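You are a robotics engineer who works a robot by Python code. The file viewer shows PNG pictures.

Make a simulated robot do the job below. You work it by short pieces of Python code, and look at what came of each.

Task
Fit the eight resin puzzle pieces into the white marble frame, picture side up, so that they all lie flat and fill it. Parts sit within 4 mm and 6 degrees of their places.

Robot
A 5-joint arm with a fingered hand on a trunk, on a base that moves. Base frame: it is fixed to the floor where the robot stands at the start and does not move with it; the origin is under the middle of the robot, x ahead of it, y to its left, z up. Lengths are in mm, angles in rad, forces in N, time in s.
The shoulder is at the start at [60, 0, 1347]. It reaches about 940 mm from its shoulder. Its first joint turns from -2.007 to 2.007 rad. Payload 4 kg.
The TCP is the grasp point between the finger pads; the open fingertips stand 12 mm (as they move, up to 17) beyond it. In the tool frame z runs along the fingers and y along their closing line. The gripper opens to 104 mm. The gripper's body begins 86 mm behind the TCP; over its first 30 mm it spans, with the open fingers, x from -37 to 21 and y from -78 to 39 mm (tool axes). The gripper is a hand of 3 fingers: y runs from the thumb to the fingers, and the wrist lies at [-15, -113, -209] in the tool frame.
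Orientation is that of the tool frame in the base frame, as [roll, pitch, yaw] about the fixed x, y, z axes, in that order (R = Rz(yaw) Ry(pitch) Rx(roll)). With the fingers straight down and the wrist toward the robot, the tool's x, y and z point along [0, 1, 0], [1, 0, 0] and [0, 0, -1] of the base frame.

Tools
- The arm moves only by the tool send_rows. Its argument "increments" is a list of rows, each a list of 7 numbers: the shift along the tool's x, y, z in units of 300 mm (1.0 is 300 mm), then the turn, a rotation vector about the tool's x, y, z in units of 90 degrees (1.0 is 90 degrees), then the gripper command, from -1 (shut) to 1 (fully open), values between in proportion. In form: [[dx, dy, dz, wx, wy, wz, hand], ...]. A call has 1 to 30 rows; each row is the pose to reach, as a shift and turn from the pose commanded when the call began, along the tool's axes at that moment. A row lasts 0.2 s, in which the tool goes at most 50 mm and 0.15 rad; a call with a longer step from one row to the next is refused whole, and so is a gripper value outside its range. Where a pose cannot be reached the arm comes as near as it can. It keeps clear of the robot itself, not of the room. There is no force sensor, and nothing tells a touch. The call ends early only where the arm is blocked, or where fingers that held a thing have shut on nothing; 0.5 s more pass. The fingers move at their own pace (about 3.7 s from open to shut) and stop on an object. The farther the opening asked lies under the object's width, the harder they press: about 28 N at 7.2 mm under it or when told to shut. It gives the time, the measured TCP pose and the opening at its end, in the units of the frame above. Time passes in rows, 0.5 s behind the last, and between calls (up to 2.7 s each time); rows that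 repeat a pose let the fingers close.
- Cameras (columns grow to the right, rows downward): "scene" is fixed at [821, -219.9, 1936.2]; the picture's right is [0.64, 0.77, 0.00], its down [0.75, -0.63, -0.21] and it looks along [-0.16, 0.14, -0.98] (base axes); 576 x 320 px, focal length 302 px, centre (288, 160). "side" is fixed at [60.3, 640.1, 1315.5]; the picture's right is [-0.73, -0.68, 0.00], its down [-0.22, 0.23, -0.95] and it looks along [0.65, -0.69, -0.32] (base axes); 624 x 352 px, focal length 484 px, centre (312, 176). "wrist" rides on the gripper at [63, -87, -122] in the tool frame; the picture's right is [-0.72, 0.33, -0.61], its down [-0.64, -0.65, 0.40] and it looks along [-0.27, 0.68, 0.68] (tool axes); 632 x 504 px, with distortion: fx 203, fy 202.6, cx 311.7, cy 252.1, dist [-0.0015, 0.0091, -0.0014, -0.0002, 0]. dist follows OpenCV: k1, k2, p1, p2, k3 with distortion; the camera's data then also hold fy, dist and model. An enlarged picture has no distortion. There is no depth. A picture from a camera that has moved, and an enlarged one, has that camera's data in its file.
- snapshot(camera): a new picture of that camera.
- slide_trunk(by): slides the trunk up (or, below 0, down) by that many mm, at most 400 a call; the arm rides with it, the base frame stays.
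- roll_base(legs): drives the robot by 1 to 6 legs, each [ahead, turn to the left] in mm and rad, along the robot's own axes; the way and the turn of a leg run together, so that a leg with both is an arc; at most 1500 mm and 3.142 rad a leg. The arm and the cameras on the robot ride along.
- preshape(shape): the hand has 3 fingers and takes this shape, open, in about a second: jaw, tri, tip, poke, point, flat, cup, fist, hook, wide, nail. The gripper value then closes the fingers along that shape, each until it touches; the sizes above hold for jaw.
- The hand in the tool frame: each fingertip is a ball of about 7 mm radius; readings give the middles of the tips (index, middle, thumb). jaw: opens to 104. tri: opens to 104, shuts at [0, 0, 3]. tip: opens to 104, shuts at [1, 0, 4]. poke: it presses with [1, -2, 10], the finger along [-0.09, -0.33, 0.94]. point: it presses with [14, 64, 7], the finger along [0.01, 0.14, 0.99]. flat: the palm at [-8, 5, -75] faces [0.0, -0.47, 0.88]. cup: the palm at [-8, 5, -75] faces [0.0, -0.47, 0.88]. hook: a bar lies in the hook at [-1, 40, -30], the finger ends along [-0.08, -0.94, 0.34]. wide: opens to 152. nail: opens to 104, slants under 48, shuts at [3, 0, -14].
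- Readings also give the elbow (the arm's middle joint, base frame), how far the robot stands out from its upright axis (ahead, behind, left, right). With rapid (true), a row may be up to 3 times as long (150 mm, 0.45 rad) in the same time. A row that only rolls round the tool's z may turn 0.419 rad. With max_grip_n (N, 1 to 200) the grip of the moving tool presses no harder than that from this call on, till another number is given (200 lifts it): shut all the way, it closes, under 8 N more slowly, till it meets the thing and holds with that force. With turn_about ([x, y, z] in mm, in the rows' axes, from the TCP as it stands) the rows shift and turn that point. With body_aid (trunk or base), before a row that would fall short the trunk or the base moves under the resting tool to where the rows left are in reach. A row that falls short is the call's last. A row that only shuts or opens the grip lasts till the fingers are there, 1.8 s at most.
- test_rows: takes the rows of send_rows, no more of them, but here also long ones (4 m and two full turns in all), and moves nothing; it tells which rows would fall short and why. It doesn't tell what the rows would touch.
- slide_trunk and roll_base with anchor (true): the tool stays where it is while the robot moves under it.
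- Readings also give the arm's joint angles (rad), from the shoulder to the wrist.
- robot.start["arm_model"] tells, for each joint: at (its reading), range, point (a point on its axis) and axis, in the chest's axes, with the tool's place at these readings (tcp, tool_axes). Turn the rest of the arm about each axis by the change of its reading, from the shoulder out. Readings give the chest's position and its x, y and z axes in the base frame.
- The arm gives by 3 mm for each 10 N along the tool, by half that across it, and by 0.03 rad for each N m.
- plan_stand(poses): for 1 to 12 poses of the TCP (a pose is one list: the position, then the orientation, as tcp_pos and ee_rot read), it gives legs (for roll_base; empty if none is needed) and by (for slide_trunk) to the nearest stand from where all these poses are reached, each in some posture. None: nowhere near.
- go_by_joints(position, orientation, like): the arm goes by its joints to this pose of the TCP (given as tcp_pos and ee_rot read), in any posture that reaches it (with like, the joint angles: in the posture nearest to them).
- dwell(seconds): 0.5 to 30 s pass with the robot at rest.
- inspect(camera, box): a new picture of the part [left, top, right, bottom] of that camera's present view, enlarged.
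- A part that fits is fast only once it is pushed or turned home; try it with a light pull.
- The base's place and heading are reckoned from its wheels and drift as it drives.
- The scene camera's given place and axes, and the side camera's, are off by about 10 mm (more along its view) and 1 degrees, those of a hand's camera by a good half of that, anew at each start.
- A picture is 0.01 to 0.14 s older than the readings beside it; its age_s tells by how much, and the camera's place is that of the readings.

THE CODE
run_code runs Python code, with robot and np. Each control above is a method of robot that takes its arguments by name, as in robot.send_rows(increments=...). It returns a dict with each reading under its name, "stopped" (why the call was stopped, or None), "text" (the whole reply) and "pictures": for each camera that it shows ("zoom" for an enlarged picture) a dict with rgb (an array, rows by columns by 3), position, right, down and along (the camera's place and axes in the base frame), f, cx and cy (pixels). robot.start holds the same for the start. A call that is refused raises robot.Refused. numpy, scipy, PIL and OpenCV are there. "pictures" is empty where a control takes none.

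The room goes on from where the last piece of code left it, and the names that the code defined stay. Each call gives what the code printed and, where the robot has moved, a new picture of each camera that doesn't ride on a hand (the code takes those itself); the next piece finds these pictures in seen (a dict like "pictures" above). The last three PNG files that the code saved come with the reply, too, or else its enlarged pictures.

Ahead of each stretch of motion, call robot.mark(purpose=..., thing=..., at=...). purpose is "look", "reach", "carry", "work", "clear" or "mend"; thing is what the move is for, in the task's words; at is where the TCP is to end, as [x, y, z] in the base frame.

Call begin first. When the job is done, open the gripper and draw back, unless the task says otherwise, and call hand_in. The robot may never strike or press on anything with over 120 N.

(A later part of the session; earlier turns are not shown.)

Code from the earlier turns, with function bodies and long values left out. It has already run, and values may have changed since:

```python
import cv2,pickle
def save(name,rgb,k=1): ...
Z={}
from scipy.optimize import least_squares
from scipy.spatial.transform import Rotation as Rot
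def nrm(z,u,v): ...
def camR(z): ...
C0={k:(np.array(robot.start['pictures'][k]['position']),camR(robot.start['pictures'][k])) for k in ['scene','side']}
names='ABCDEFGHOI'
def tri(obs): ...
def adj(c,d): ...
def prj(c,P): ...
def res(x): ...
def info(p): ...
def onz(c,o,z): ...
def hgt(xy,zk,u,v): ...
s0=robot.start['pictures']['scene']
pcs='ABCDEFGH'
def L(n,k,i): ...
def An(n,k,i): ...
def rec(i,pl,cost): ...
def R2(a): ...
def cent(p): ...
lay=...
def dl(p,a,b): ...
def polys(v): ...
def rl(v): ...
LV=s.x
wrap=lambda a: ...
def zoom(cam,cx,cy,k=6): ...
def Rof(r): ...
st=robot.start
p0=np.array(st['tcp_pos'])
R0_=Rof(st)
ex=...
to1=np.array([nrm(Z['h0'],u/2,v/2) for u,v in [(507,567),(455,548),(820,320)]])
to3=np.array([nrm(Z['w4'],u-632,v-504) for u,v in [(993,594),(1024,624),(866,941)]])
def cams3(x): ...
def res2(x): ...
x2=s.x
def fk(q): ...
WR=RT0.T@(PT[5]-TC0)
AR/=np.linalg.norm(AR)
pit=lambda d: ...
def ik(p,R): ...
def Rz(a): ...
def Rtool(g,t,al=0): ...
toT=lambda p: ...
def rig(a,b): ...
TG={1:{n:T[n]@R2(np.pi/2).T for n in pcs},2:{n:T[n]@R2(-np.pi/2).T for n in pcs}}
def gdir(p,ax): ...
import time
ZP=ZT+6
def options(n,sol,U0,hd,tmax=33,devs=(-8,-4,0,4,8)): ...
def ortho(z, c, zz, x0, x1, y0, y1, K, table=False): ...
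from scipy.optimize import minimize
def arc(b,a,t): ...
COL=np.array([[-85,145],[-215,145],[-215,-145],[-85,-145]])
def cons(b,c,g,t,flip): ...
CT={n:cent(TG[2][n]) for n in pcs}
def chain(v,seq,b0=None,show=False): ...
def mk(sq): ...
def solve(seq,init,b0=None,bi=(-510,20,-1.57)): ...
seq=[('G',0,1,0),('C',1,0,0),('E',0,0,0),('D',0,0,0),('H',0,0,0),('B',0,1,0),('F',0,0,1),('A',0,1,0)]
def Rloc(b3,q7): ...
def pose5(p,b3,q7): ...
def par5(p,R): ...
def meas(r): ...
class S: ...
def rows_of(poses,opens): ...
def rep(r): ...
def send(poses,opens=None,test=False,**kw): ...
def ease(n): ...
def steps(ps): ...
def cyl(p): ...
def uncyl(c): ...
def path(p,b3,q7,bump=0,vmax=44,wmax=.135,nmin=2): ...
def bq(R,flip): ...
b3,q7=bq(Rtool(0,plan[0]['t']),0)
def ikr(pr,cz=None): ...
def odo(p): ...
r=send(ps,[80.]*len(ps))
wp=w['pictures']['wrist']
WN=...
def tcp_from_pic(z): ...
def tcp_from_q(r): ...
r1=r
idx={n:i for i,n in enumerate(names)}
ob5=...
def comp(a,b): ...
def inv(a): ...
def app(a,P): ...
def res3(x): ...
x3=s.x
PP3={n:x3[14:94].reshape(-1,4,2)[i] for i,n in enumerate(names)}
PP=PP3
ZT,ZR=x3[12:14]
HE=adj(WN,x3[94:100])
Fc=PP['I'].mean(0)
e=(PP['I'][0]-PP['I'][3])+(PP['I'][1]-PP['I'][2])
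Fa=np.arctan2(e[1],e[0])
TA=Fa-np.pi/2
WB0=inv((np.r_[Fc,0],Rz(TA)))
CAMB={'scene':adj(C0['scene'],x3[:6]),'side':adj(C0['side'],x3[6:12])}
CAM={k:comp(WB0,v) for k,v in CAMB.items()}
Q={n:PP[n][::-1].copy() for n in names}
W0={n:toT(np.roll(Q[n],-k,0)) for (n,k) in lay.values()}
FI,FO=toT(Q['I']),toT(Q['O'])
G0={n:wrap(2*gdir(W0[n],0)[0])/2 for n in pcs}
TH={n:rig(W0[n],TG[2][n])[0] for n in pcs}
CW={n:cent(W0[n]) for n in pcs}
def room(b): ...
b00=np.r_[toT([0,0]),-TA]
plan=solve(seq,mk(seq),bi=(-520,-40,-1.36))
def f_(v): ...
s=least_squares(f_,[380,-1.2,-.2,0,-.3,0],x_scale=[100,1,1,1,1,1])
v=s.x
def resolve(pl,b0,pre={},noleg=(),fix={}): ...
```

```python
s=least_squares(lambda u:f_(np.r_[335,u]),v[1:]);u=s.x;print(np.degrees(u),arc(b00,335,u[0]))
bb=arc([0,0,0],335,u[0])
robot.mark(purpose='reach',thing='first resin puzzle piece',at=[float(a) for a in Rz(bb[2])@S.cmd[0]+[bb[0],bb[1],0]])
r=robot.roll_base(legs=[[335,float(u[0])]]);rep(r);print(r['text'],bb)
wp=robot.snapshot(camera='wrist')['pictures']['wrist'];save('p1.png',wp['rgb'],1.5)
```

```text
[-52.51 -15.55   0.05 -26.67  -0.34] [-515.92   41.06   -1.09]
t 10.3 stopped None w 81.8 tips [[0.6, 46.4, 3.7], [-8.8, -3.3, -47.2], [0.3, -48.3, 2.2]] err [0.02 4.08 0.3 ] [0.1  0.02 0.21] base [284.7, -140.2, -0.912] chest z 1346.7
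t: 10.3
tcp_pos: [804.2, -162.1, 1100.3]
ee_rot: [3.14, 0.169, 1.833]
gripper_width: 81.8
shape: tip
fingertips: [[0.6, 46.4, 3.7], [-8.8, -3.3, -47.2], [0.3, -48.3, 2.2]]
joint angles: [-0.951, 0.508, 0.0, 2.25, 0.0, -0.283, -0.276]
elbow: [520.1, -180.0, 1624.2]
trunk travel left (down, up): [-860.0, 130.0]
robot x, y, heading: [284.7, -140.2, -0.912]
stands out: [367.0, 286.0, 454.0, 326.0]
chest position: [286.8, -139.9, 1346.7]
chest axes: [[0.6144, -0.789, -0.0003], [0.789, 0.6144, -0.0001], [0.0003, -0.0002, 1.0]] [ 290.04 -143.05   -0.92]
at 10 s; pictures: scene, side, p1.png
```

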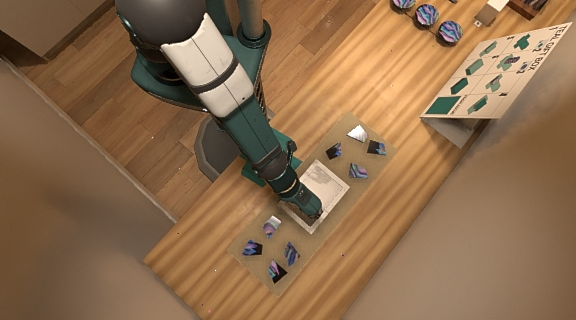

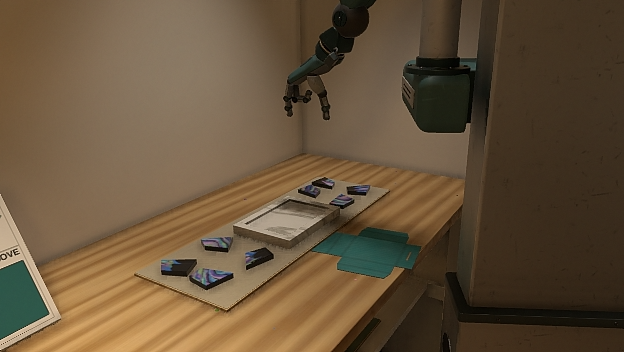

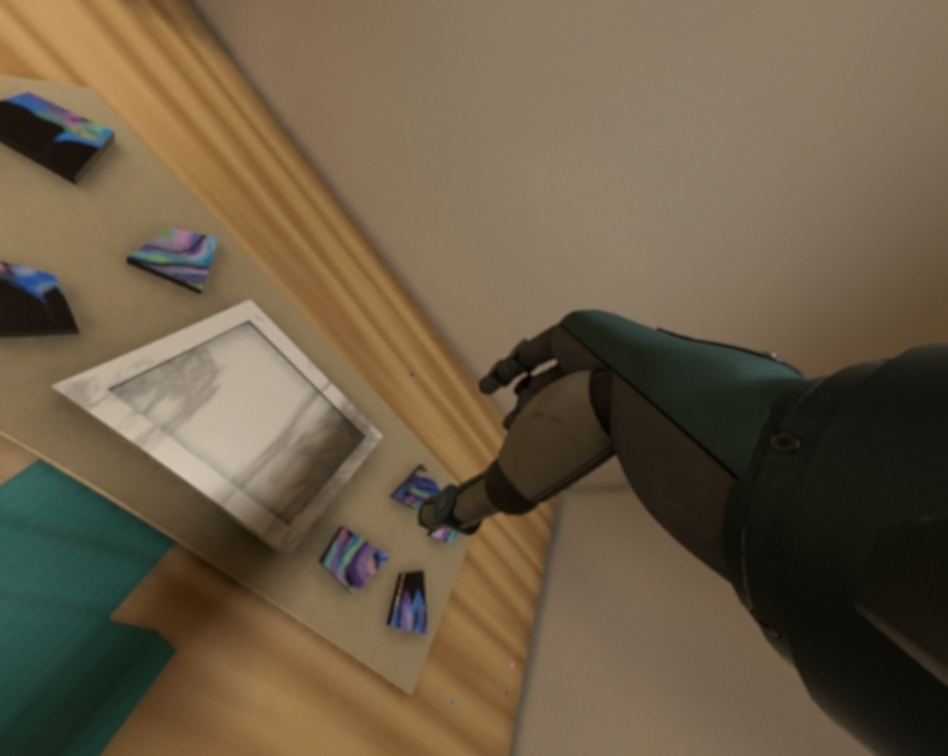

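```python
s1=robot.start['pictures']['side']
P=tri([(CAMB['scene'],nrm(s0,253,35)),(CAMB['side'],nrm(s1,440,63))]);print(P,toT(P),Rz(.912)@(P-[284.7,-140.2,0]))
Z['c1']=zoom('scene',215,70,2.3);Z['c2']=zoom('side',400,80,2.3)
save('p1.png',np.vstack([np.pad(255*(Z['c1']['rgb']/255.)**.6,((0,0),(0,48),(0,0))),255*(Z['c2']['rgb']/255.)**.6]),1.6)
for nm,p in [('shoulder',odo(np.array([60,0,1347]))),('j1',odo(np.array([60,0,1247]))),('elbow',r['elbow'])]:
    print(nm,prj(CAMB['scene'],p)*s0['f']+[288,160],prj(CAMB['side'],p)*s1['f']+[312,176])
```

```text
[ 396.18   -0.95 1248.95] [-386.97  162.83] [ -41.86  173.4  1248.95]
shoulder [[158.1   31.33]] [[546.81  -9.44]]
j1 [[174.5   56.13]] [[538.13  57.78]]
elbow [[163.65  -0.53]] [[ 438.42 -189.74]]
at 10 s; pictures: p1.png
```

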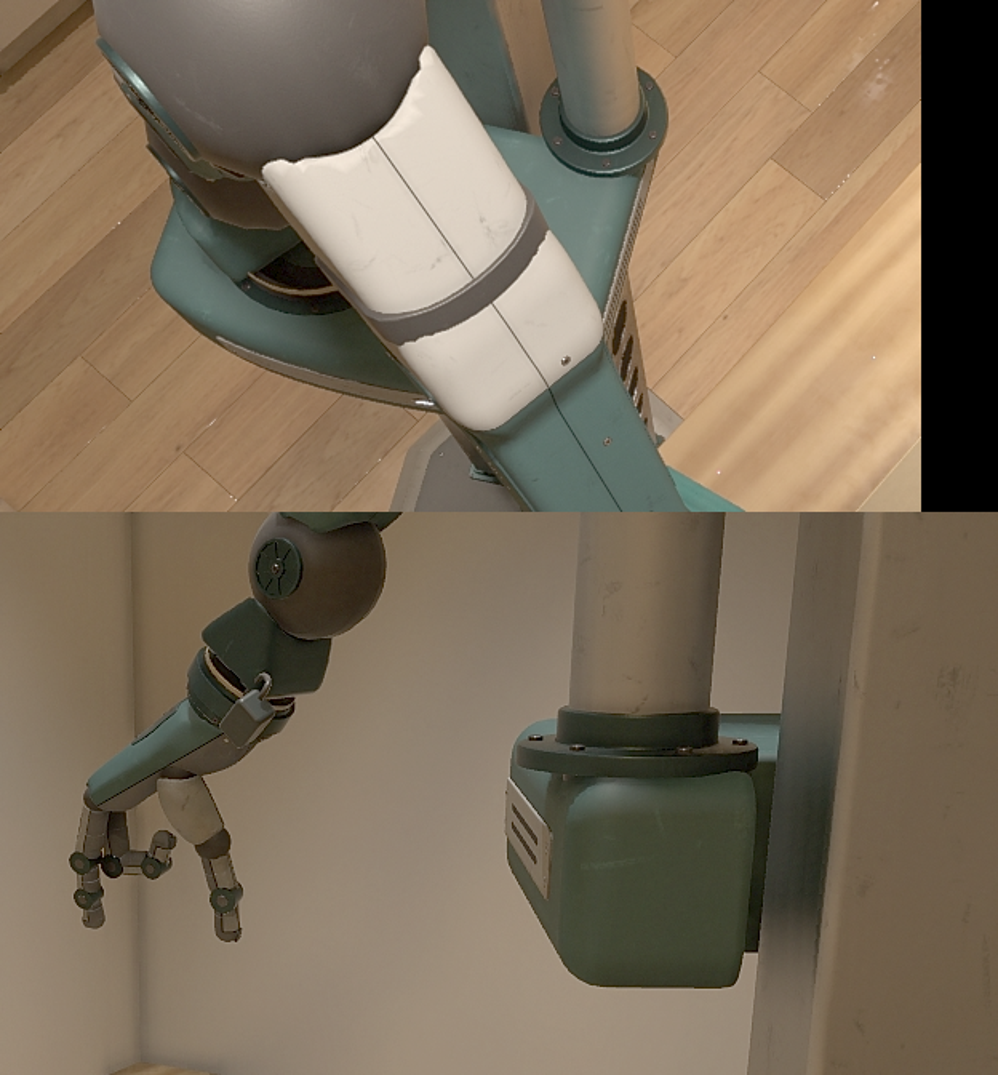

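```python
for r_,z_,bb3,qq7 in [(520,1080,b3,q7),(680,1080,b3,q7),(790,1080,b3,q7)]:
    azs=np.arange(60,114,2)
    ps=[pose5(uncyl([r_,np.radians(a),z_]),bb3,qq7) for a in azs]
    print(np.degrees([-ikr(p)[0][0] for p in ps]).round())
    send(ps,test=True)
```

```text
[ 59.  61.  63.  65.  67.  69.  71.  73.  75.  77.  79.  81.  83.  85.  87.  89.  91.  93.  95.  97.  99. 101. 103. 105. 107. 109. 111.]
27 would fall short: row 24, 25, 26, 27 (row 24: the arm would meet the robot's body; short by 19.0 mm and 0.035 rad; no clear posture reaches the last pose from here; with body_aid the robot looks for a place from which the rows are in reach)
fingertips at the last pose, as now bent (base frame): [[600.0, 308.0, 1078.0], [585.0, 261.0, 1130.0], [570.0, 218.0, 1079.0]]
[ 60.  62.  64.  66.  68.  70.  72.  74.  76.  78.  80.  82.  84.  86.  88.  90.  92.  94.  96.  98. 100. 102. 104. 106. 108. 110. 112.]
27 would fall short: row 25, 26, 27 (row 25: the arm would meet the robot's body; short by 9.0 mm and 0.017 rad; no clear posture reaches the last pose from here; with body_aid the robot looks for a place from which the rows are in reach)
fingertips at the last pose, as now bent (base frame): [[680.0, 447.0, 1078.0], [665.0, 399.0, 1130.0], [651.0, 356.0, 1079.0]]
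[ 60.  62.  64.  66.  68.  70.  72.  74.  76.  78.  80.  82.  84.  86.  88.  90.  92.  94.  96.  98. 100. 102. 104. 106. 108. 110. 112.]
27 would fall short: row 25, 26, 27 (row 25: the arm would meet the robot's body; short by 13.0 mm and 0.017 rad; no clear posture reaches the last pose from here; with body_aid the robot looks for a place from which the rows are in reach)
fingertips at the last pose, as now bent (base frame): [[735.0, 542.0, 1078.0], [720.0, 494.0, 1130.0], [706.0, 452.0, 1079.0]]
at 10 s; pictures: scene, side
```

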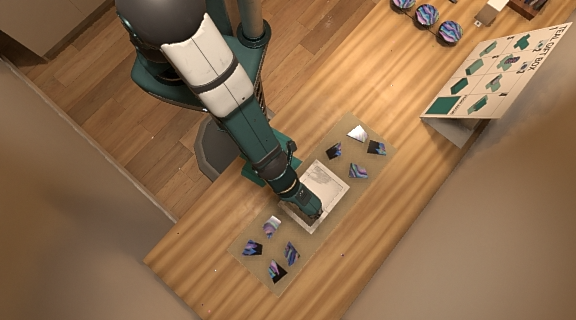

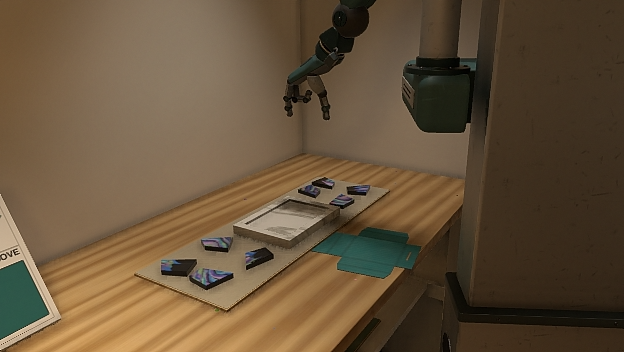

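```python
from scipy.ndimage import map_coordinates,gaussian_filter1d
THK=10.5;ZM=ZT-THK;ZF=865.0
SH={n:W0[n]-CW[n] for n in pcs}
PO={n:(np.r_[CW[n],ZT],np.eye(3)) for n in pcs};PO['fr']=(np.array([0,0,ZR]),np.eye(3))
def p3(p,z=0): return np.c_[p,np.full(len(p),z)]
def pix(z,c,P): return prj(c,P)*z['f']+[z['cx'],z['cy']]
def segs(n,pose,cp):
    cl=app(inv(pose),cp);out=[]
    if n=='fr':
        for P in(FI,FO):
            t=p3(P);out+=[(t[i],t[(i+1)%4],1.) for i in range(4)]
        return out
    t=p3(SH[n]);b=p3(SH[n],-THK);vis=[dl(cl[:2],SH[n][i],SH[n][(i+1)%4])>0 for i in range(4)]
    for i in range(4):
        j=(i+1)%4;out.append((t[i],t[j],1.))
        if vis[i]:out.append((b[i],b[j],.4))
        if vis[i] or vis[i-1]:out.append((t[i],b[i],1.))
    return out
def hit(poly,z0,z1,pose,P,cp):
    I=inv(pose);A=app(I,P);D=app(I,cp)-A;D/=np.linalg.norm(D,axis=1)[:,None]
    e=np.roll(poly,-1,0)-poly;N=np.c_[e[:,1],-e[:,0],np.zeros(len(e))];N/=np.linalg.norm(N,axis=1)[:,None]
    d=np.r_[np.sum(N[:,:2]*poly,1)+.15,z1+.15,-z0];N=np.r_[N,[[0,0,1],[0,0,-1]]]
    num=d-A@N.T;den=D@N.T;t=num/np.where(abs(den)<1e-9,1e-9,den)
    return np.maximum(np.where(den<0,t,-9e9).max(1),0)<np.where(den>0,t,9e9).min(1)
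def caps():
    f=np.array(S.last['fingertips'])
    return [(f[0],f[0]*[1,.9,1]+[4,6,-40],10),(f[0]*[1,.9,1]+[4,6,-40],[8,28,-68],12),(f[2],f[2]*[1,.75,1]+[3,-12,-28],11.5),(f[2]*[1,.75,1]+[3,-12,-28],[3,-45,-50],12),([3,-45,-55],[2,-35,-90],19),
      (f[1],[-12,10,-25],11),([-12,10,-25],[-15,40,-32],11),([-15,40,-32],[-15,28,-68],12),([-5,20,-78],[-12,-40,-115],26),(WR+AR*100,WR,45)]
def handhit(tp,P,cp):
    I=inv(tp);A=app(I,P);c=app(I,cp);D=c-A;Ln=np.linalg.norm(D,axis=1);D/=Ln[:,None];o=np.zeros(len(P),bool)
    for a,b,r_ in caps():
        for f in np.linspace(0,1,9):
            q=np.array(a)*(1-f)+np.array(b)*f-A;t=np.clip(np.sum(q*D,1),0,Ln);o|=np.linalg.norm(q-t[:,None]*D,axis=1)<r_
    return o
def samples(z,c,n,poses,tp,step=9):
    L_=[];N_=[];W_=[];K_=[];H,W=z['rgb'].shape[:2]
    for k,(a,b,wt) in enumerate(segs(n,poses[n],c[0])):
        AB=app(poses[n],[a,b])
        if ((AB-c[0])@c[1][:,2]).min()<20:continue
        uv=pix(z,c,AB);l=np.linalg.norm(uv[1]-uv[0])
        if l<14:continue
        m=int(np.clip((l-10)/step,1,150));f=(5+(l-10)*(np.arange(m)+.5)/m)/l;t=(uv[1]-uv[0])/l
        L_.append(a+f[:,None]*(b-a));N_.append(np.tile([t[1],-t[0]],(m,1)));W_+=[wt]*m;K_+=[k]*m
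    if not L_:return None
    L_=np.vstack(L_);N_=np.vstack(N_);P=app(poses[n],L_);uv=pix(z,c,P)
    ok=(uv[:,0]>6)&(uv[:,0]<W-6)&(uv[:,1]>6)&(uv[:,1]<H-6)
    if not ok.any():return None
    for m in pcs:
        if m!=n:ok&=~hit(SH[m],-THK,0,poses[m],P,c[0])
    if n!='fr':
        for i in range(4):ok&=~hit(np.array([FO[i],FO[(i+1)%4],FI[(i+1)%4],FI[i]]),-20,0,poses['fr'],P,c[0])
    if tp is not None:ok&=~handhit(tp,P,c[0])
    return (L_[ok],uv[ok],N_[ok],np.array(W_)[ok],np.array(K_)[ok]) if ok.any() else None
def edges(z,uv,N,rng):
    if 'g' not in z:z['g']=np.sqrt(z['rgb'].astype('f4')+8)*16
    s_=np.arange(-rng-3,rng+3.01,.5);Tn=np.c_[-N[:,1],N[:,0]];pr=0
    for t in(-4,-2,0,2,4):
        q=uv[:,None]+s_[None,:,None]*N[:,None]+t*Tn[:,None]-.5
        pr=pr+cv2.remap(z['g'],q[...,0].astype('f4'),q[...,1].astype('f4'),cv2.INTER_LINEAR,borderMode=cv2.BORDER_REPLICATE)/5
    g=np.linalg.norm(gaussian_filter1d(pr,1.4,axis=1,order=1),axis=2)*2
    pk=(g>=np.roll(g,1,1))&(g>np.roll(g,-1,1))&(abs(s_)<=rng)
    sc_=np.where(pk,np.minimum(g,25)*np.exp(-.5*(s_/rng/.8)**2),0);i=np.clip(sc_.argmax(1),1,len(s_)-2);k=np.arange(len(uv))
    a,b,c=g[k,i-1],g[k,i],g[k,i+1];off=s_[i]+.25*(a-c)/np.minimum(a-2*b+c,-1e-6)
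    return uv+np.clip(off,-rng,rng)[:,None]*N,np.clip((sc_.max(1)-2.5)/6,0,1)
def grab(cam,c,P,k=6,mg=5):
    b=st['pictures'][cam];uv=pix(b,c,P);H,W=b['rgb'].shape[:2]
    if ((np.atleast_2d(P)-c[0])@c[1][:,2]).min()<20:return None
    lo=np.maximum(uv.min(0)-mg,0);hi=np.minimum(uv.max(0)+mg,[W,H])
    if (hi-lo).min()<12:return None
    z=zoom(cam,*(lo+hi)/2,max(1.01,min(k,W/(hi-lo)[0],H/(hi-lo)[1])));z['cam']=cam;return z
def corners(n): return app(PO[n],p3(FO)) if n=='fr' else app(PO[n],np.r_[p3(SH[n]),p3(SH[n],-THK)])
def fit(ims,free={},cam=True,rngs=(12,6,3,3),use=None,quiet=False):
    """free: name -> 3 (flat) or 6; cam: refit the wrist camera S.wc"""
    fl=list(free)
    for rng in rngs:
        tp=comp(S.wc,inv(HE));M=[]
        for z in ims:
            c=S.wc if z['cam']=='wrist' else CAM[z['cam']]
            for n in (use or PO):
                sm=samples(z,c,n,PO,tp)
                if sm is None:continue
                rg=rng if z['cam']=='wrist' else max(2,rng/2.5)
                q,w_=edges(z,sm[1],sm[2],rg);M.append((z,n,sm[0],q,sm[2],w_*sm[3]))
        def un(v):
            po=dict(PO)
            for i,n in enumerate(fl):po[n]=adj(PO[n],v[6+6*i:12+6*i]*([1,1,0,0,0,.01] if free[n]==3 else [1,1,1,.01,.01,.01]))
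            return adj(S.wc,v[:6]*[1,1,1,.005,.005,.005]*cam),po
        def rs(v):
            wc,po=un(v)
            return [np.sum((pix(z,wc if z['cam']=='wrist' else CAM[z['cam']],app(po[n],L_))-q)*N,1)*w_ for z,n,L_,q,N,w_ in M]
        s=least_squares(lambda v:np.concatenate(rs(v)+[v*.1]),np.zeros(6+6*len(fl)),loss='cauchy',f_scale=max(.6,rng/5),max_nfev=25)
        S.wc,po=un(s.x);R_=rs(s.x);PO.update(po)
    if not quiet:
        o={}
        for m,r_ in zip(M,R_):
            g=m[5]>.3;o.setdefault(m[0]['cam'][:2]+':'+m[1],[]).extend(r_[g]/m[5][g])
        print(' '.join('%s %d/%.1f'%(k,len(v),np.median(np.abs(v))) for k,v in o.items() if len(v)))
def over(z,k=1,gam=.7,extra=()):
    im=cv2.resize((255*(z['rgb']/255.)**gam).astype(np.uint8),None,fx=k,fy=k,interpolation=cv2.INTER_CUBIC);c=S.wc if z['cam']=='wrist' else CAM[z['cam']]
    for n in PO:
        sm=samples(z,c,n,PO,comp(S.wc,inv(HE)))
        if sm is not None:
            for u in sm[1]:cv2.circle(im,(int((u[0]*k-.5)*16),int((u[1]*k-.5)*16)),16,(255,0,0),-1,cv2.LINE_AA,4)
    for P in extra:
        for u in pix(z,c,P):cv2.circle(im,(int(u[0]*k),int(u[1]*k)),2,(0,255,0),-1)
    return im
def sheet(name,ims,cols=2,k=1):
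    ims=[np.pad(i,((0,max(j.shape[0] for j in ims[a//cols*cols:a//cols*cols+cols])-i.shape[0]),(0,max(j.shape[1] for j in ims)-i.shape[1]),(0,0))) for a,i in enumerate(ims)]
    while len(ims)%cols:ims.append(np.zeros_like(ims[-1]))
    save(name,np.vstack([np.hstack(ims[i:i+cols]) for i in range(0,len(ims),cols)]),k)
def tcpo(r=None):
    r=r or S.last;return np.array(r['tcp_pos']),Rof(r)
S.WO=WB0
S.wc=comp(comp(S.WO,tcpo()),HE)
def wimgs(ns,k=6):
    o=[]
    for n in ns:
        if n=='fr':
            for i in range(4):o.append(grab('wrist',S.wc,app(PO['fr'],p3(np.array([FO[i],(FO[i]+FO[i-1])/2,(FO[i]+FO[(i+1)%4])/2]))),k))
        else:o.append(grab('wrist',S.wc,corners(n),k))
    return [z for z in o if z]
ims=wimgs(['fr',*'BDEFG']);w0=S.wc
fit(ims,rngs=(25,12,6,3,3));print(comp(S.wc,inv(HE))[0]-comp(w0,inv(HE))[0],np.degrees(Rot.from_matrix(S.wc[1]@w0[1].T).as_rotvec()))
sheet('p1.png',[over(z) for z in ims],3,.66)
```

```text
wr:E 215/1.2 wr:fr 842/0.8 wr:G 101/2.1 wr:D 153/1.4 wr:C 22/1.1 wr:B 154/0.8 wr:F 176/0.7 wr:H 10/1.0
[ 3.78 -6.91  0.89] [0.32 0.27 0.02]
at 10 s; pictures: p1.png
```

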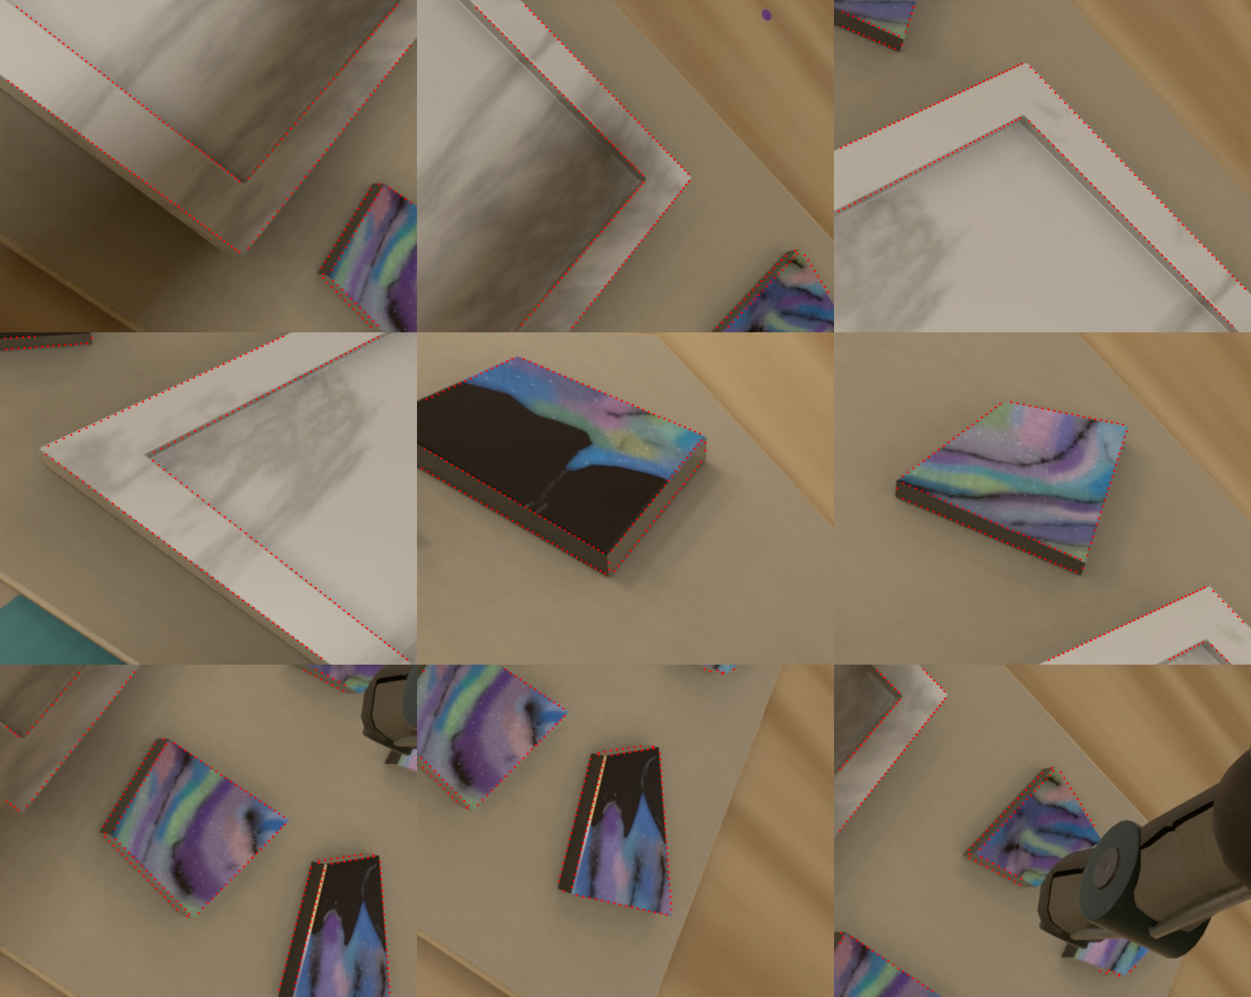

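```python
for k in 'abcdf':Z[k]['cam']='scene'
for k in ['s1','s2','s3','s4','s5']:Z[k]['cam']='side'
VIEWS=[dict(c=CAM['scene'],ims=[Z[k] for k in 'abcdf'],tp=None),dict(c=CAM['side'],ims=[Z[k] for k in['s1','s2','s3','s4','s5']],tp=None),dict(c=S.wc,ims=ims,tp=comp(S.wc,inv(HE)))]
def jointBA(V,rng=4):
    global FI,FO,THK,ZR
    obj=list(pcs)+['fr'];X0=np.array([W0[n] for n in pcs]+[FI,FO]);M=[]
    for vi,v in enumerate(V):
        for z in v['ims']:
            for oi,n in enumerate(obj):
                sm=samples(z,v['c'],n,PO,v['tp'])
                if sm is None:continue
                q,w_=edges(z,sm[1],sm[2],rng if vi>1 else 2);sg=segs(n,PO[n],v['c'][0])
                for k in set(sm[4]):
                    m=sm[4]==k;a,b,_=sg[k];o=oi if n!='fr' else 8+k//4;poly=SH[n] if n!='fr' else X0[o]
                    ia,ib=[np.linalg.norm(poly-e[:2],axis=1).argmin() for e in(a,b)]
                    f=(sm[0][m]-a)@(b-a)/((b-a)@(b-a));qn=(q[m]-[z['cx'],z['cy']])/z['f']
                    for j in range(m.sum()):M.append([vi,o*4+ia,o*4+ib,f[j],-sm[0][m][j,2]/THK,*qn[j],*sm[2][m][j],(w_*sm[3])[m][j]*z['f']/(1 if vi>1 else .6)])
    M=np.array(M);vi,ia,ib=M[:,:3].astype(int).T;fr=ia>=32
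    def un(x): return X0.reshape(-1,2)+x[:80].reshape(-1,2),[adj(v['c'],x[85+6*i:91+6*i]*[1,1,1,.001,.001,.001]) for i,v in enumerate(V)]
    def rs(x):
        X,cs=un(x);P=np.c_[X[ia]*(1-M[:,3:4])+X[ib]*M[:,3:4],np.where(fr,ZR+x[81],ZT-M[:,4]*(THK+x[80]))];r_=np.zeros(len(M))
        for i,c in enumerate(cs):
            m=vi==i;u=prj(c,P[m])
            if i>1:u=u*(1+x[82]*.001)+x[83:85]*.001
            r_[m]=np.sum((u-M[m,5:7])*M[m,7:9],1)*M[m,9]
        return np.r_[r_,x[:80]/1.,x[82:85]/3,x[85:97]/5]
    s=least_squares(rs,np.zeros(85+6*len(V)),loss='cauchy',f_scale=1.,max_nfev=30);X,cs=un(s.x);X=X.reshape(-1,4,2)
    print('max corner change',abs(s.x[:80]).max().round(2),s.x[80:85],s.x[85:],[np.median(abs(s.fun[:len(M)][(vi==i)&(M[:,9]>500)])).round(2) for i in range(len(V))])
    for i,n in enumerate(pcs):W0[n]=X[i];CW[n]=cent(X[i]);SH[n]=X[i]-CW[n];PO[n]=(np.r_[CW[n],ZT],np.eye(3))
    FI,FO=X[8],X[9];THK+=s.x[80];ZR+=s.x[81];PO['fr']=(np.array([0,0,ZR]),np.eye(3))
    for v,c in zip(V,cs):v['c']=c
BK=pickle.dumps((W0,FI,FO,THK,ZR,CAM))
for rg in(4,3):jointBA(VIEWS,rg)
print(THK,ZR,FI,FO,info(FI))
FW,FH=info(FI)[0][[1,3]].mean(),info(FI)[0][[0,2]].mean()
v0=LV.copy();v0[2:24:3]+=TA
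s=least_squares(rl,v0);print(s.x[24:],s.fun.std(),s.fun)
```

```text
max corner change 0.87 [ 0.22 -0.04 -0.87  0.01 -0.14] [ -4.46   1.24  -0.52  -1.03  -4.16  -0.33  -1.2   -0.38  -0.07   0.33  -0.8    0.66  -4.32   1.05  -1.73  -2.85 -12.53  -0.49] [np.float64(0.25), np.float64(0.27), np.float64(0.14)]
max corner change 0.15 [-0.02 -0.   -0.22  1.12 -0.15] [-2.54  0.66 -0.07 -0.58 -2.37 -0.03 -0.06  0.05  0.14  0.04  0.07  0.02 -0.26 -0.12  0.35 -0.15 -0.66  0.05] [np.float64(0.26), np.float64(0.27), np.float64(0.14)]
10.708108461103583 871.220196044672 [[-60.26 -90.13]
 [ 60.43 -90.14]
 [ 60.42  90.6 ]
 [-60.93  90.44]] [[ -77.45 -107.73]
 [  77.75 -107.37]
 [  77.77  107.94]
 [ -77.59  107.8 ]] (array([120.69, 180.74, 121.36, 180.56]), array([90.22, 89.99, 89.93, 89.86]), np.float64(21863.187216580794))
[0.6  0.99] 0.06008123084118661 [-0.01  0.05  0.07 -0.03  0.01 -0.04  0.1  -0.15 -0.01  0.04  0.03  0.    0.    0.04  0.11 -0.07  0.01  0.05 -0.02 -0.    0.09 -0.03 -0.08  0.1   0.03 -0.02
 -0.03  0.03 -0.07  0.05  0.03 -0.04 -0.04  0.06 -0.15  0.06 -0.06 -0.03  0.01 -0.07 -0.04 -0.04 -0.02  0.08]
at 10 s; pictures: none, as the robot has not moved
```

```python
CAM={'scene':VIEWS[0]['c'],'side':VIEWS[1]['c']};S.wc=VIEWS[2]['c']
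sq_=np.array([[-1,-1],[1,-1],[1,1],[-1,1.]])
FOn=sq_*[77.64,107.71];t_,d_=rig(FOn,FO);FO=FOn;FI=sq_*[60.33,90.33];PO['fr']=(np.r_[d_,ZR],Rz(t_));print(d_,np.degrees(t_))
FW,FH=180.66,120.66
s=least_squares(rl,s.x);LV=s.x;T=polys(LV);print(LV[24:]);ZM=ZT-THK
TG[2]={n:T[n]@R2(-np.pi/2+t_).T+d_ for n in pcs}
TH={n:rig(W0[n],TG[2][n])[0] for n in pcs};CT={n:cent(TG[2][n]) for n in pcs}
now=S.wc;keep=S.last
S.wc=comp(comp(WB0,tcpo(r1)),HE);Z['w5']['cam']='wrist';fit([Z['w5']],rngs=(8,4,3));wc5=S.wc;S.wc=now
HV=[dict(stand=0,wc=wc5,r=r1,sd=(1.,.003)),dict(stand=1,wc=now,r=S.last,sd=(.5,.002))]
print(comp(wc5,inv(HE))[0]-comp(WB0,tcpo(r1))[0])
tp=comp(S.wc,inv(HE));print(tp[0],S.last['tcp_pos'],Rot.from_matrix(tp[1]).as_euler('xyz'))
ft=app(tp,S.last['fingertips'])[[0,2]]
Z['s8']=grab('side',CAM['side'],ft)
def balls(z,c,P,k=2,gam=.6):
    im=cv2.resize((255*(z['rgb']/255.)**gam).astype(np.uint8),None,fx=k,fy=k,interpolation=cv2.INTER_CUBIC)
    for p in P:
        d=p-c[0];d/=np.linalg.norm(d);a=np.cross(d,[0,0,1]);a/=np.linalg.norm(a);b=np.cross(d,a);t=np.linspace(0,6.28,25)[:,None]
        for u in pix(z,c,p+7*(np.cos(t)*a+np.sin(t)*b)):cv2.circle(im,(int(u[0]*k),int(u[1]*k)),1,(0,255,0),-1)
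    return im
sheet('p1.png',[balls(Z['s8'],CAM['side'],ft)],1)
sheet('p2.png',[balls(Z['w6'],HE,np.array(r1['fingertips'])[[0,2]],1),balls(Z['s7'],CAM['side'],app(comp(wc5,inv(HE)),r1['fingertips'])[[0,2]],1)])
```

```text
[0.12 0.16] 0.04187193367357436
[0.79 0.71]
wr:A 85/0.2 wr:B 62/0.2 wr:C 19/0.2 wr:D 55/0.4
[-0.95 -2.58 -0.13]
[ -11.88  -72.35 1101.48] [804.2, -162.1, 1100.3] [3.13 0.17 1.66]
at 10 s; pictures: p1.png, p2.png
```

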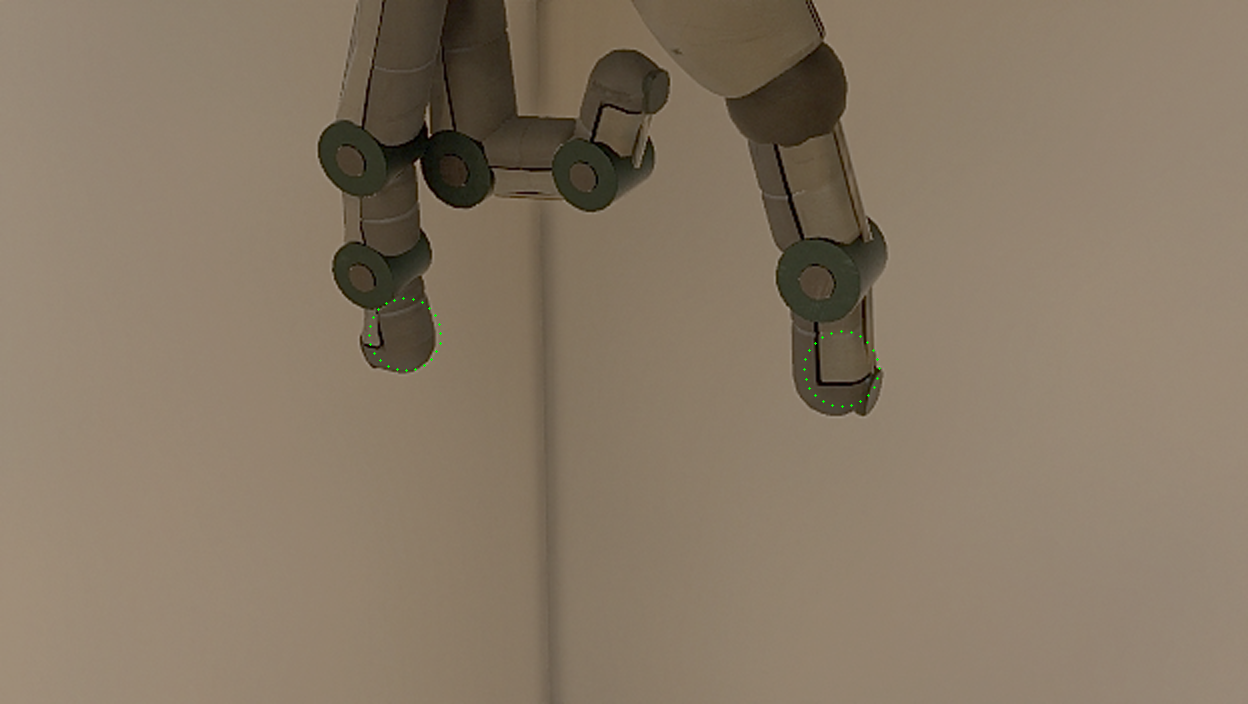

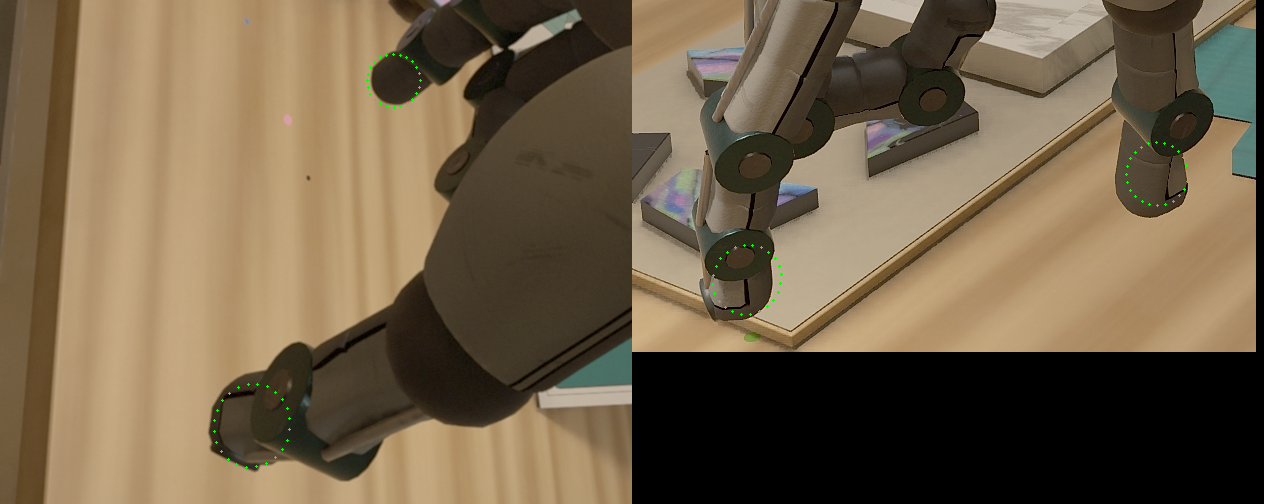

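```python
SZ=1167
def cons(b,c,g,t,flip):
    R=Rtool(g,t);wv=np.r_[c,ZP]+R@WR-np.r_[b[:2]+60*np.array([np.cos(b[2]),np.sin(b[2])]),SZ];a=R@AR*(-1 if flip else 1)
    az=np.arctan2(wv[1],wv[0])
    return wrap(np.arctan2(a[1],a[0])-az),np.r_[685-np.linalg.norm(wv),np.linalg.norm(wv)-280,300*(1.79-abs(wrap(az-b[2])))]
def selfpose(r=None):
    """TCP in the robot's frame, from the joints"""
    r=r or S.last;p,R=fk(np.array(r['joint angles']));return p+[0,0,r['chest position'][2]],R
def register():
    tp=comp(S.wc,inv(HE));sp=selfpose();M=tp[1]@sp[1].T;h=np.arctan2(M[1,0]-M[0,1],M[0,0]+M[1,1]);d=tp[0]-Rz(h)@sp[0]
    S.WB=(d,Rz(h));S.b=np.r_[d[:2],h];bx,by,ho=S.last['robot x, y, heading'];S.WO=comp(S.WB,inv((np.array([bx,by,0]),Rz(ho))))
    print('base',d,np.degrees(h).round(2),'tilt diff',np.degrees(Rot.from_matrix(M@Rz(-h)).as_rotvec()))
def guess():
    bx,by,ho=S.last['robot x, y, heading'];S.WB=comp(S.WO,(np.array([bx,by,0]),Rz(ho)));S.b=np.r_[S.WB[0][:2],np.arctan2(S.WB[1][1,0],S.WB[1][0,0])]
def predict(): S.wc=comp(comp(S.WB,selfpose()),HE)
def top(n): return app(PO[n],p3(SH[n]))
def yaw(R): return np.arctan2(R[1,0]-R[0,1],R[0,0]+R[1,1])
RI,RTH=6.7,7.9
def grasp(n,dev,flip,hb=2.5,off=0):
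    P=top(n)[:,:2];g=G0[n]+yaw(PO[n][1])+dev+np.pi*flip;d=np.array([np.cos(g),np.sin(g)]);c=cent(P)+off*np.array([-d[1],d[0]])
    def out(dd,r_):
        ts=[]
        for i in range(4):
            e=P[(i+1)%4]-P[i];N=np.array([e[1],-e[0]])/np.linalg.norm(e)
            if N@dd>.05:
                t=(r_-(c-P[i])@N)/(N@dd);s_=(c+t*dd-P[i])@e/np.linalg.norm(e);ts.append((t,np.degrees(np.arccos(N@dd)),s_,np.linalg.norm(e)-s_))
        return min(ts)
    a,b=out(d,RI),out(-d,RTH);wd=a[0]+b[0]-RI-RTH;mid=np.r_[c+d*(a[0]-b[0])/2,ZM+hb+(RI+RTH)/2]
    def pose(t): R=Rtool(g,t);return mid-R@[.5,-.9,3.],R
    t=least_squares(lambda t:cons(S.b,pose(t[0])[0][:2],g,t[0],flip)[0],[0.]).x[0]
    print('grasp',n,'tau',np.degrees(t).round(1),'width',wd.round(1),'index',np.round(a,1),'thumb',np.round(b,1))
    return pose(t),wd,g,t
def toR(pw):
    p,R=comp(inv(S.WB),pw);b3,q7,e=par5(p,R)
    return p,b3,q7,e
register()
gp,wd,g,t=grasp('G',0,0);print('place error',np.degrees(cons(S.b,CT['G'],g+TH['G'],t,1)[0]),selfpose()[0]-S.cmd[0],np.degrees(Rot.from_matrix(selfpose()[1]@S.cmd[1].T).as_rotvec()))
p,b3,q7,e=toR(gp);hov=p+[0,0,22]
robot.mark(purpose='reach',thing='first resin puzzle piece',at=odo(p))
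r=robot.slide_trunk(by=-180);S.cmd=(S.cmd[0]-[0,0,180],S.cmd[1]);rep(r)
ps=path(hov,b3,q7,bump=14,vmax=35);send(ps,[wd+14]*len(ps))
print(selfpose()[0]-S.cmd[0],np.degrees(Rot.from_matrix(selfpose()[1]@S.cmd[1].T).as_rotvec()))
predict();ims=wimgs(['fr',*'EFGH'],4);fit(ims,rngs=(25,12,6,3,3));register()
tp=comp(S.wc,inv(HE));ft=app(tp,S.last['fingertips'])[[0,2]]
zs=grab('side',CAM['side'],ft);zc=grab('scene',CAM['scene'],ft)
sheet('p1.png',[over(z) for z in ims],4,.5);sheet('p2.png',[balls(zs,CAM['side'],ft,1),balls(zc,CAM['scene'],ft,1)])
```

```text
base [-517.68   37.79   -0.3 ] -61.91 tilt diff [ 0.17 -0.45 -0.  ]
grasp G tau -15.2 width 56.1 index [35.1 11.8 37.8 14. ] thumb [35.7 12.6 28.  13.4]
place error -0.29119792727113286 [-0.01  1.09  1.78] [ 0.13 -0.02 -0.02]
t 13.1 stopped None w 81.8 tips [[0.6, 46.4, 3.7], [-8.8, -3.3, -47.2], [0.3, -48.3, 2.2]] err [-0.63  5.85  2.2 ] [ 0.16 -0.    0.22] base [284.7, -140.2, -0.912] chest z 1167.3
t 14.9 stopped None w 73.6 tips [[-0.1, 42.0, 3.9], [-9.2, -4.3, -47.1], [-0.2, -42.8, 3.2]] err [-2.11  4.13  0.83] [-0.08  0.03  0.32] base [284.7, -140.2, -0.912] chest z 1167.3
[-1.76  1.    1.75] [-0.06  0.03  0.21]
wr:G 122/0.3 wr:fr 261/0.3 wr:E 209/0.3 wr:F 138/0.6 wr:H 34/0.8
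base [-517.13   38.69    0.29] -61.99 tilt diff [ 0.22 -0.47  0.  ]
at 15 s; pictures: scene, side, p1.png, p2.png
```

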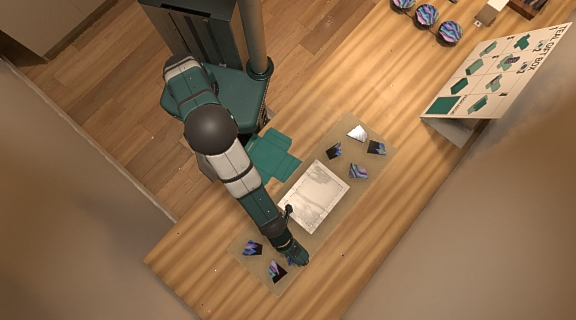

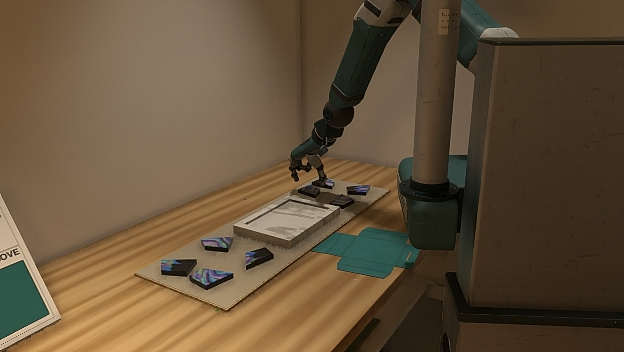

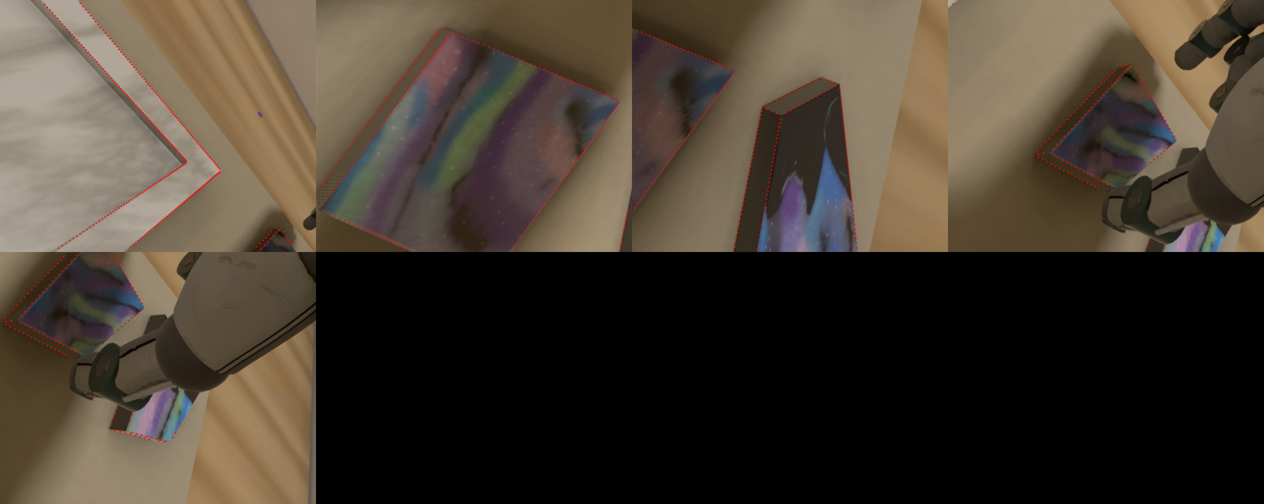

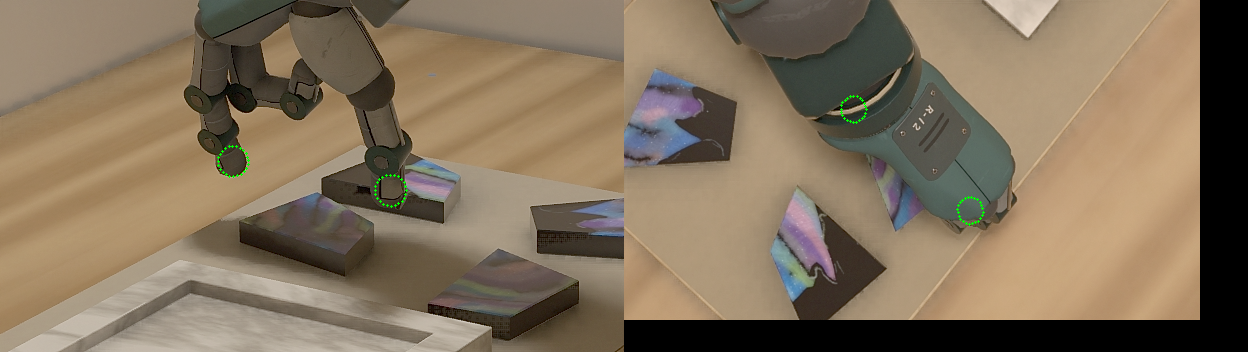

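```python
HV.append(dict(stand=1,wc=S.wc,r=S.last,sd=(.4,.002)))
tp=comp(S.wc,inv(HE));tp=(tp[0],Rot.from_rotvec(np.radians([-.2,.46,0])).as_matrix()@tp[1]);HE=comp(inv(tp),S.wc);register()
def tipmid(): f=np.array(S.last['fingertips']);return (f[0]+f[2])/2
def resync(k=1.):
    sp=selfpose();S.cmd=(S.cmd[0]+k*(sp[0]-S.cmd[0]),Rot.from_rotvec(.5*k*Rot.from_matrix(sp[1]@S.cmd[1].T).as_rotvec()).as_matrix()@S.cmd[1])
resync(.8)
def line(dW,n,fr=None,start=None):
    p,R=start or S.cmd;b3,q7,_=par5(p,R);d=S.WB[1].T@np.array(dW,float)
    return [pose5(p+d*f,b3,q7) for f in (ease(n) if fr is None else fr)]
def pinch(n,dev,flip,hb=2.5,off=0,F=7):
    gp,wd,g,t=grasp(n,dev,flip,hb,off);tp=comp(S.wc,inv(HE));d=app(gp,[.5,-.9,3.])-app(tp,tipmid());print('move',d,'rot',np.degrees(Rot.from_matrix(gp[1]@tp[1].T).as_rotvec()))
    ps=line(d,0,[np.array([a,a,b]) for a,b in[(.6,.25),(1,.62),(1,.88),(1,1)]])
    send(ps+[ps[-1]],[S.open]*4+[0.],max_grip_n=F);S.wd=wd
def look(ns,free={},rngs=(12,6,3,3),fixed=(),k=5,use=None):
    ims=wimgs(ns,k)
    for cam,n in fixed: ims.append(grab(cam,CAM[cam],corners(n)))
    fit(ims,free,rngs=rngs,use=use);register();return ims
def pstate(n):
    tp=comp(S.wc,inv(HE));ft=app(tp,S.last['fingertips'])[[0,2]];l=app(inv(PO[n]),ft)
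    print(n,PO[n][0],'rot',np.degrees(Rot.from_matrix(PO[n][1]@Rz(-yaw(PO[n][1]))).as_rotvec()),'yaw',np.degrees(yaw(PO[n][1])).round(2),'tip bottoms over piece bottom',l[:,2]+THK-[RI,RTH],'gap',[round(max(dl(q[:2],SH[n][i],SH[n][(i+1)%4]) for i in range(4))-r_,2) for q,r_ in zip(l,(RI,RTH))])
    S.held=comp(inv(tp),PO[n])
pinch('G',0,0)
predict();ims=look(['fr',*'EFG'],{'G':6},fixed=[('side','G')],k=4);pstate('G');print(CW['G'])
sheet('p1.png',[over(z) for z in ims[-2:]])
```

```text
base [-517.13   38.69    0.29] -61.99 tilt diff [ 0.02 -0.01  0.  ]
grasp G tau -15.3 width 56.1 index [35.1 11.8 37.8 14. ] thumb [35.7 12.6 28.  13.4]
move [ -0.8   -1.38 -23.98] rot [-0.09 -0.06 -0.14]
t 17.9 stopped None w 50.5 tips [[0.2, 30.7, 4.1], [-9.1, -3.5, -52.2], [0.1, -34.2, 3.1]] err [0.11 2.9  0.01] [-0.24 -0.06  0.22] base [284.7, -140.2, -0.912] chest z 1167.3
wr:G 52/0.2 wr:fr 268/0.2 wr:E 186/0.1 wr:F 124/0.4 si:E 40/0.3 si:F 27/0.6 si:G 31/0.4 si:H 26/0.3 si:fr 132/0.1
base [-516.56   38.37    0.63] -61.99 tilt diff [-0.04  0.06 -0.  ]
G [  68.92 -203.11  859.9 ] rot [-0.08  0.51 -0.  ] yaw -0.38 tip bottoms over piece bottom [1.97 1.42] gap [np.float64(-4.47), np.float64(-1.44)]
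[  69.1  -201.97]
at 18 s; pictures: scene, side, p1.png
```

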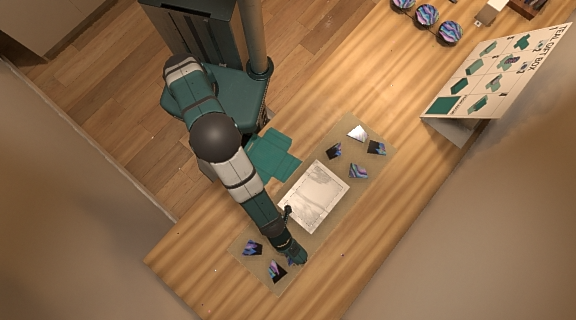

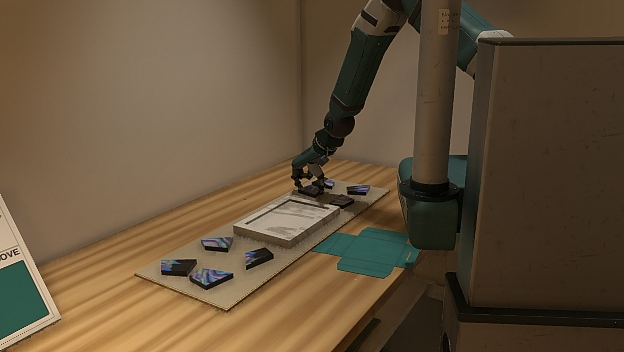

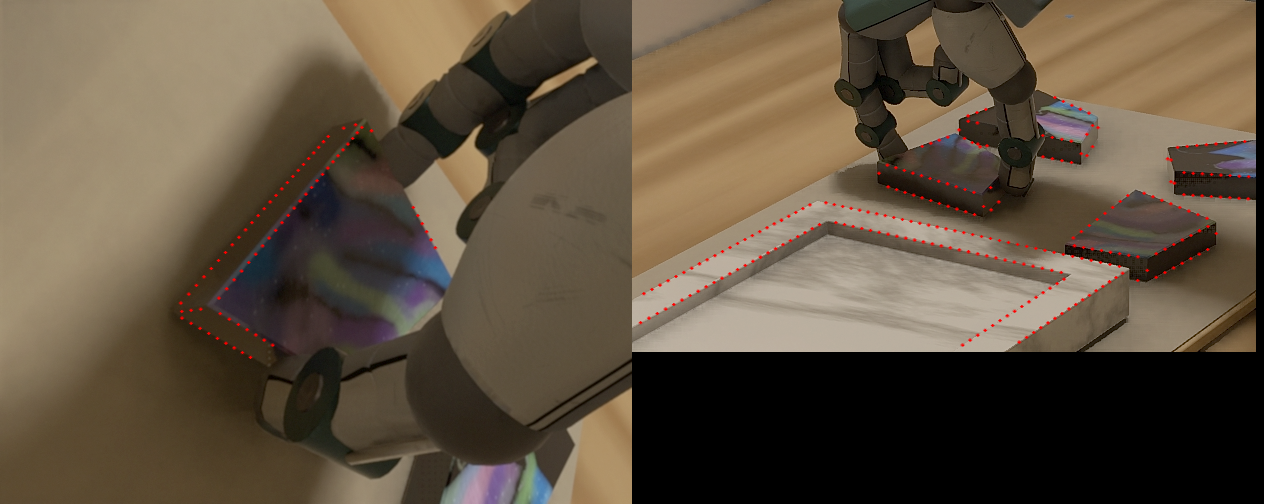

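```python
def score(ims,n):
    tp=comp(S.wc,inv(HE));tot=0;cnt=0
    for z in ims:
        sm=samples(z,S.wc if z['cam']=='wrist' else CAM[z['cam']],n,PO,tp)
        if sm is None:continue
        q,w_=edges(z,sm[1],sm[2],2);d=np.sum((q-sm[1])*sm[2],1);tot+=np.sum(w_*sm[3]*np.exp(-d*d/1.5));cnt+=sm[3].sum()
    return tot/max(cnt,1)
def search(ims,n,dof=6,N=10,sp=(3,3,.5,.02,.02,.06),rngs=(14,7,3)):
    base=PO[n];res_=[];rg=np.random.default_rng(0)
    for i in range(N):
        PO[n]=adj(base,rg.normal(size=6)*sp*(i>0)*([1,1,0,0,0,1] if dof==3 else 1))
        fit(ims,{n:dof},cam=False,rngs=rngs,use=[n],quiet=True);res_.append((score(ims,n),PO[n]))
    res_.sort(key=lambda a:-a[0]);PO[n]=res_[0][1];print('scores',np.round([a[0] for a in res_],2))
    fit(ims,{n:dof},cam=False,rngs=(3,2),use=[n])
t0=time.time();search(ims,'G');pstate('G');print(time.time()-t0)
tp=comp(S.wc,inv(HE));ft=app(tp,S.last['fingertips'])[[0,2]]
sheet('p1.png',[over(ims[-2]),balls(ims[-2],S.wc,ft,1)]);sheet('p2.png',[balls(ims[-1],CAM['side'],ft,2)],1);print(S.last['text'])
```

```text
scores [0.64 0.64 0.58 0.58 0.54 0.54 0.53 0.51 0.5  0.38]
wr:G 51/0.2 si:G 30/0.4
G [  68.9  -203.09  859.91] rot [-0.05  0.5  -0.  ] yaw -0.38 tip bottoms over piece bottom [1.94 1.4 ] gap [np.float64(-4.45), np.float64(-1.45)]
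0.8435730934143066
t: 17.9
tcp_pos: [905.5, -275.9, 862.0]
ee_rot: [-3.138, 0.267, 1.757]
gripper_width: 50.5
shape: tip
fingertips: [[0.2, 30.7, 4.1], [-9.1, -3.5, -52.2], [0.1, -34.2, 3.1]]
joint angles: [-0.759, 0.833, 0.0, 1.847, 0.0, -0.227, -0.426]
elbow: [596.5, -227.5, 1364.9]
joints allow a turn about the tool's z of: [0.0, 0.0]
trunk travel left (down, up): [-680.0, 310.0]
robot x, y, heading: [284.7, -140.2, -0.912]
stands out: [517.0, 286.0, 460.0, 326.0]
chest position: [287.1, -139.4, 1167.3]
chest axes: [[0.6144, -0.789, -0.0001], [0.789, 0.6144, -0.0002], [0.0002, 0.0001, 1.0]]
at 18 s; pictures: p1.png, p2.png
```

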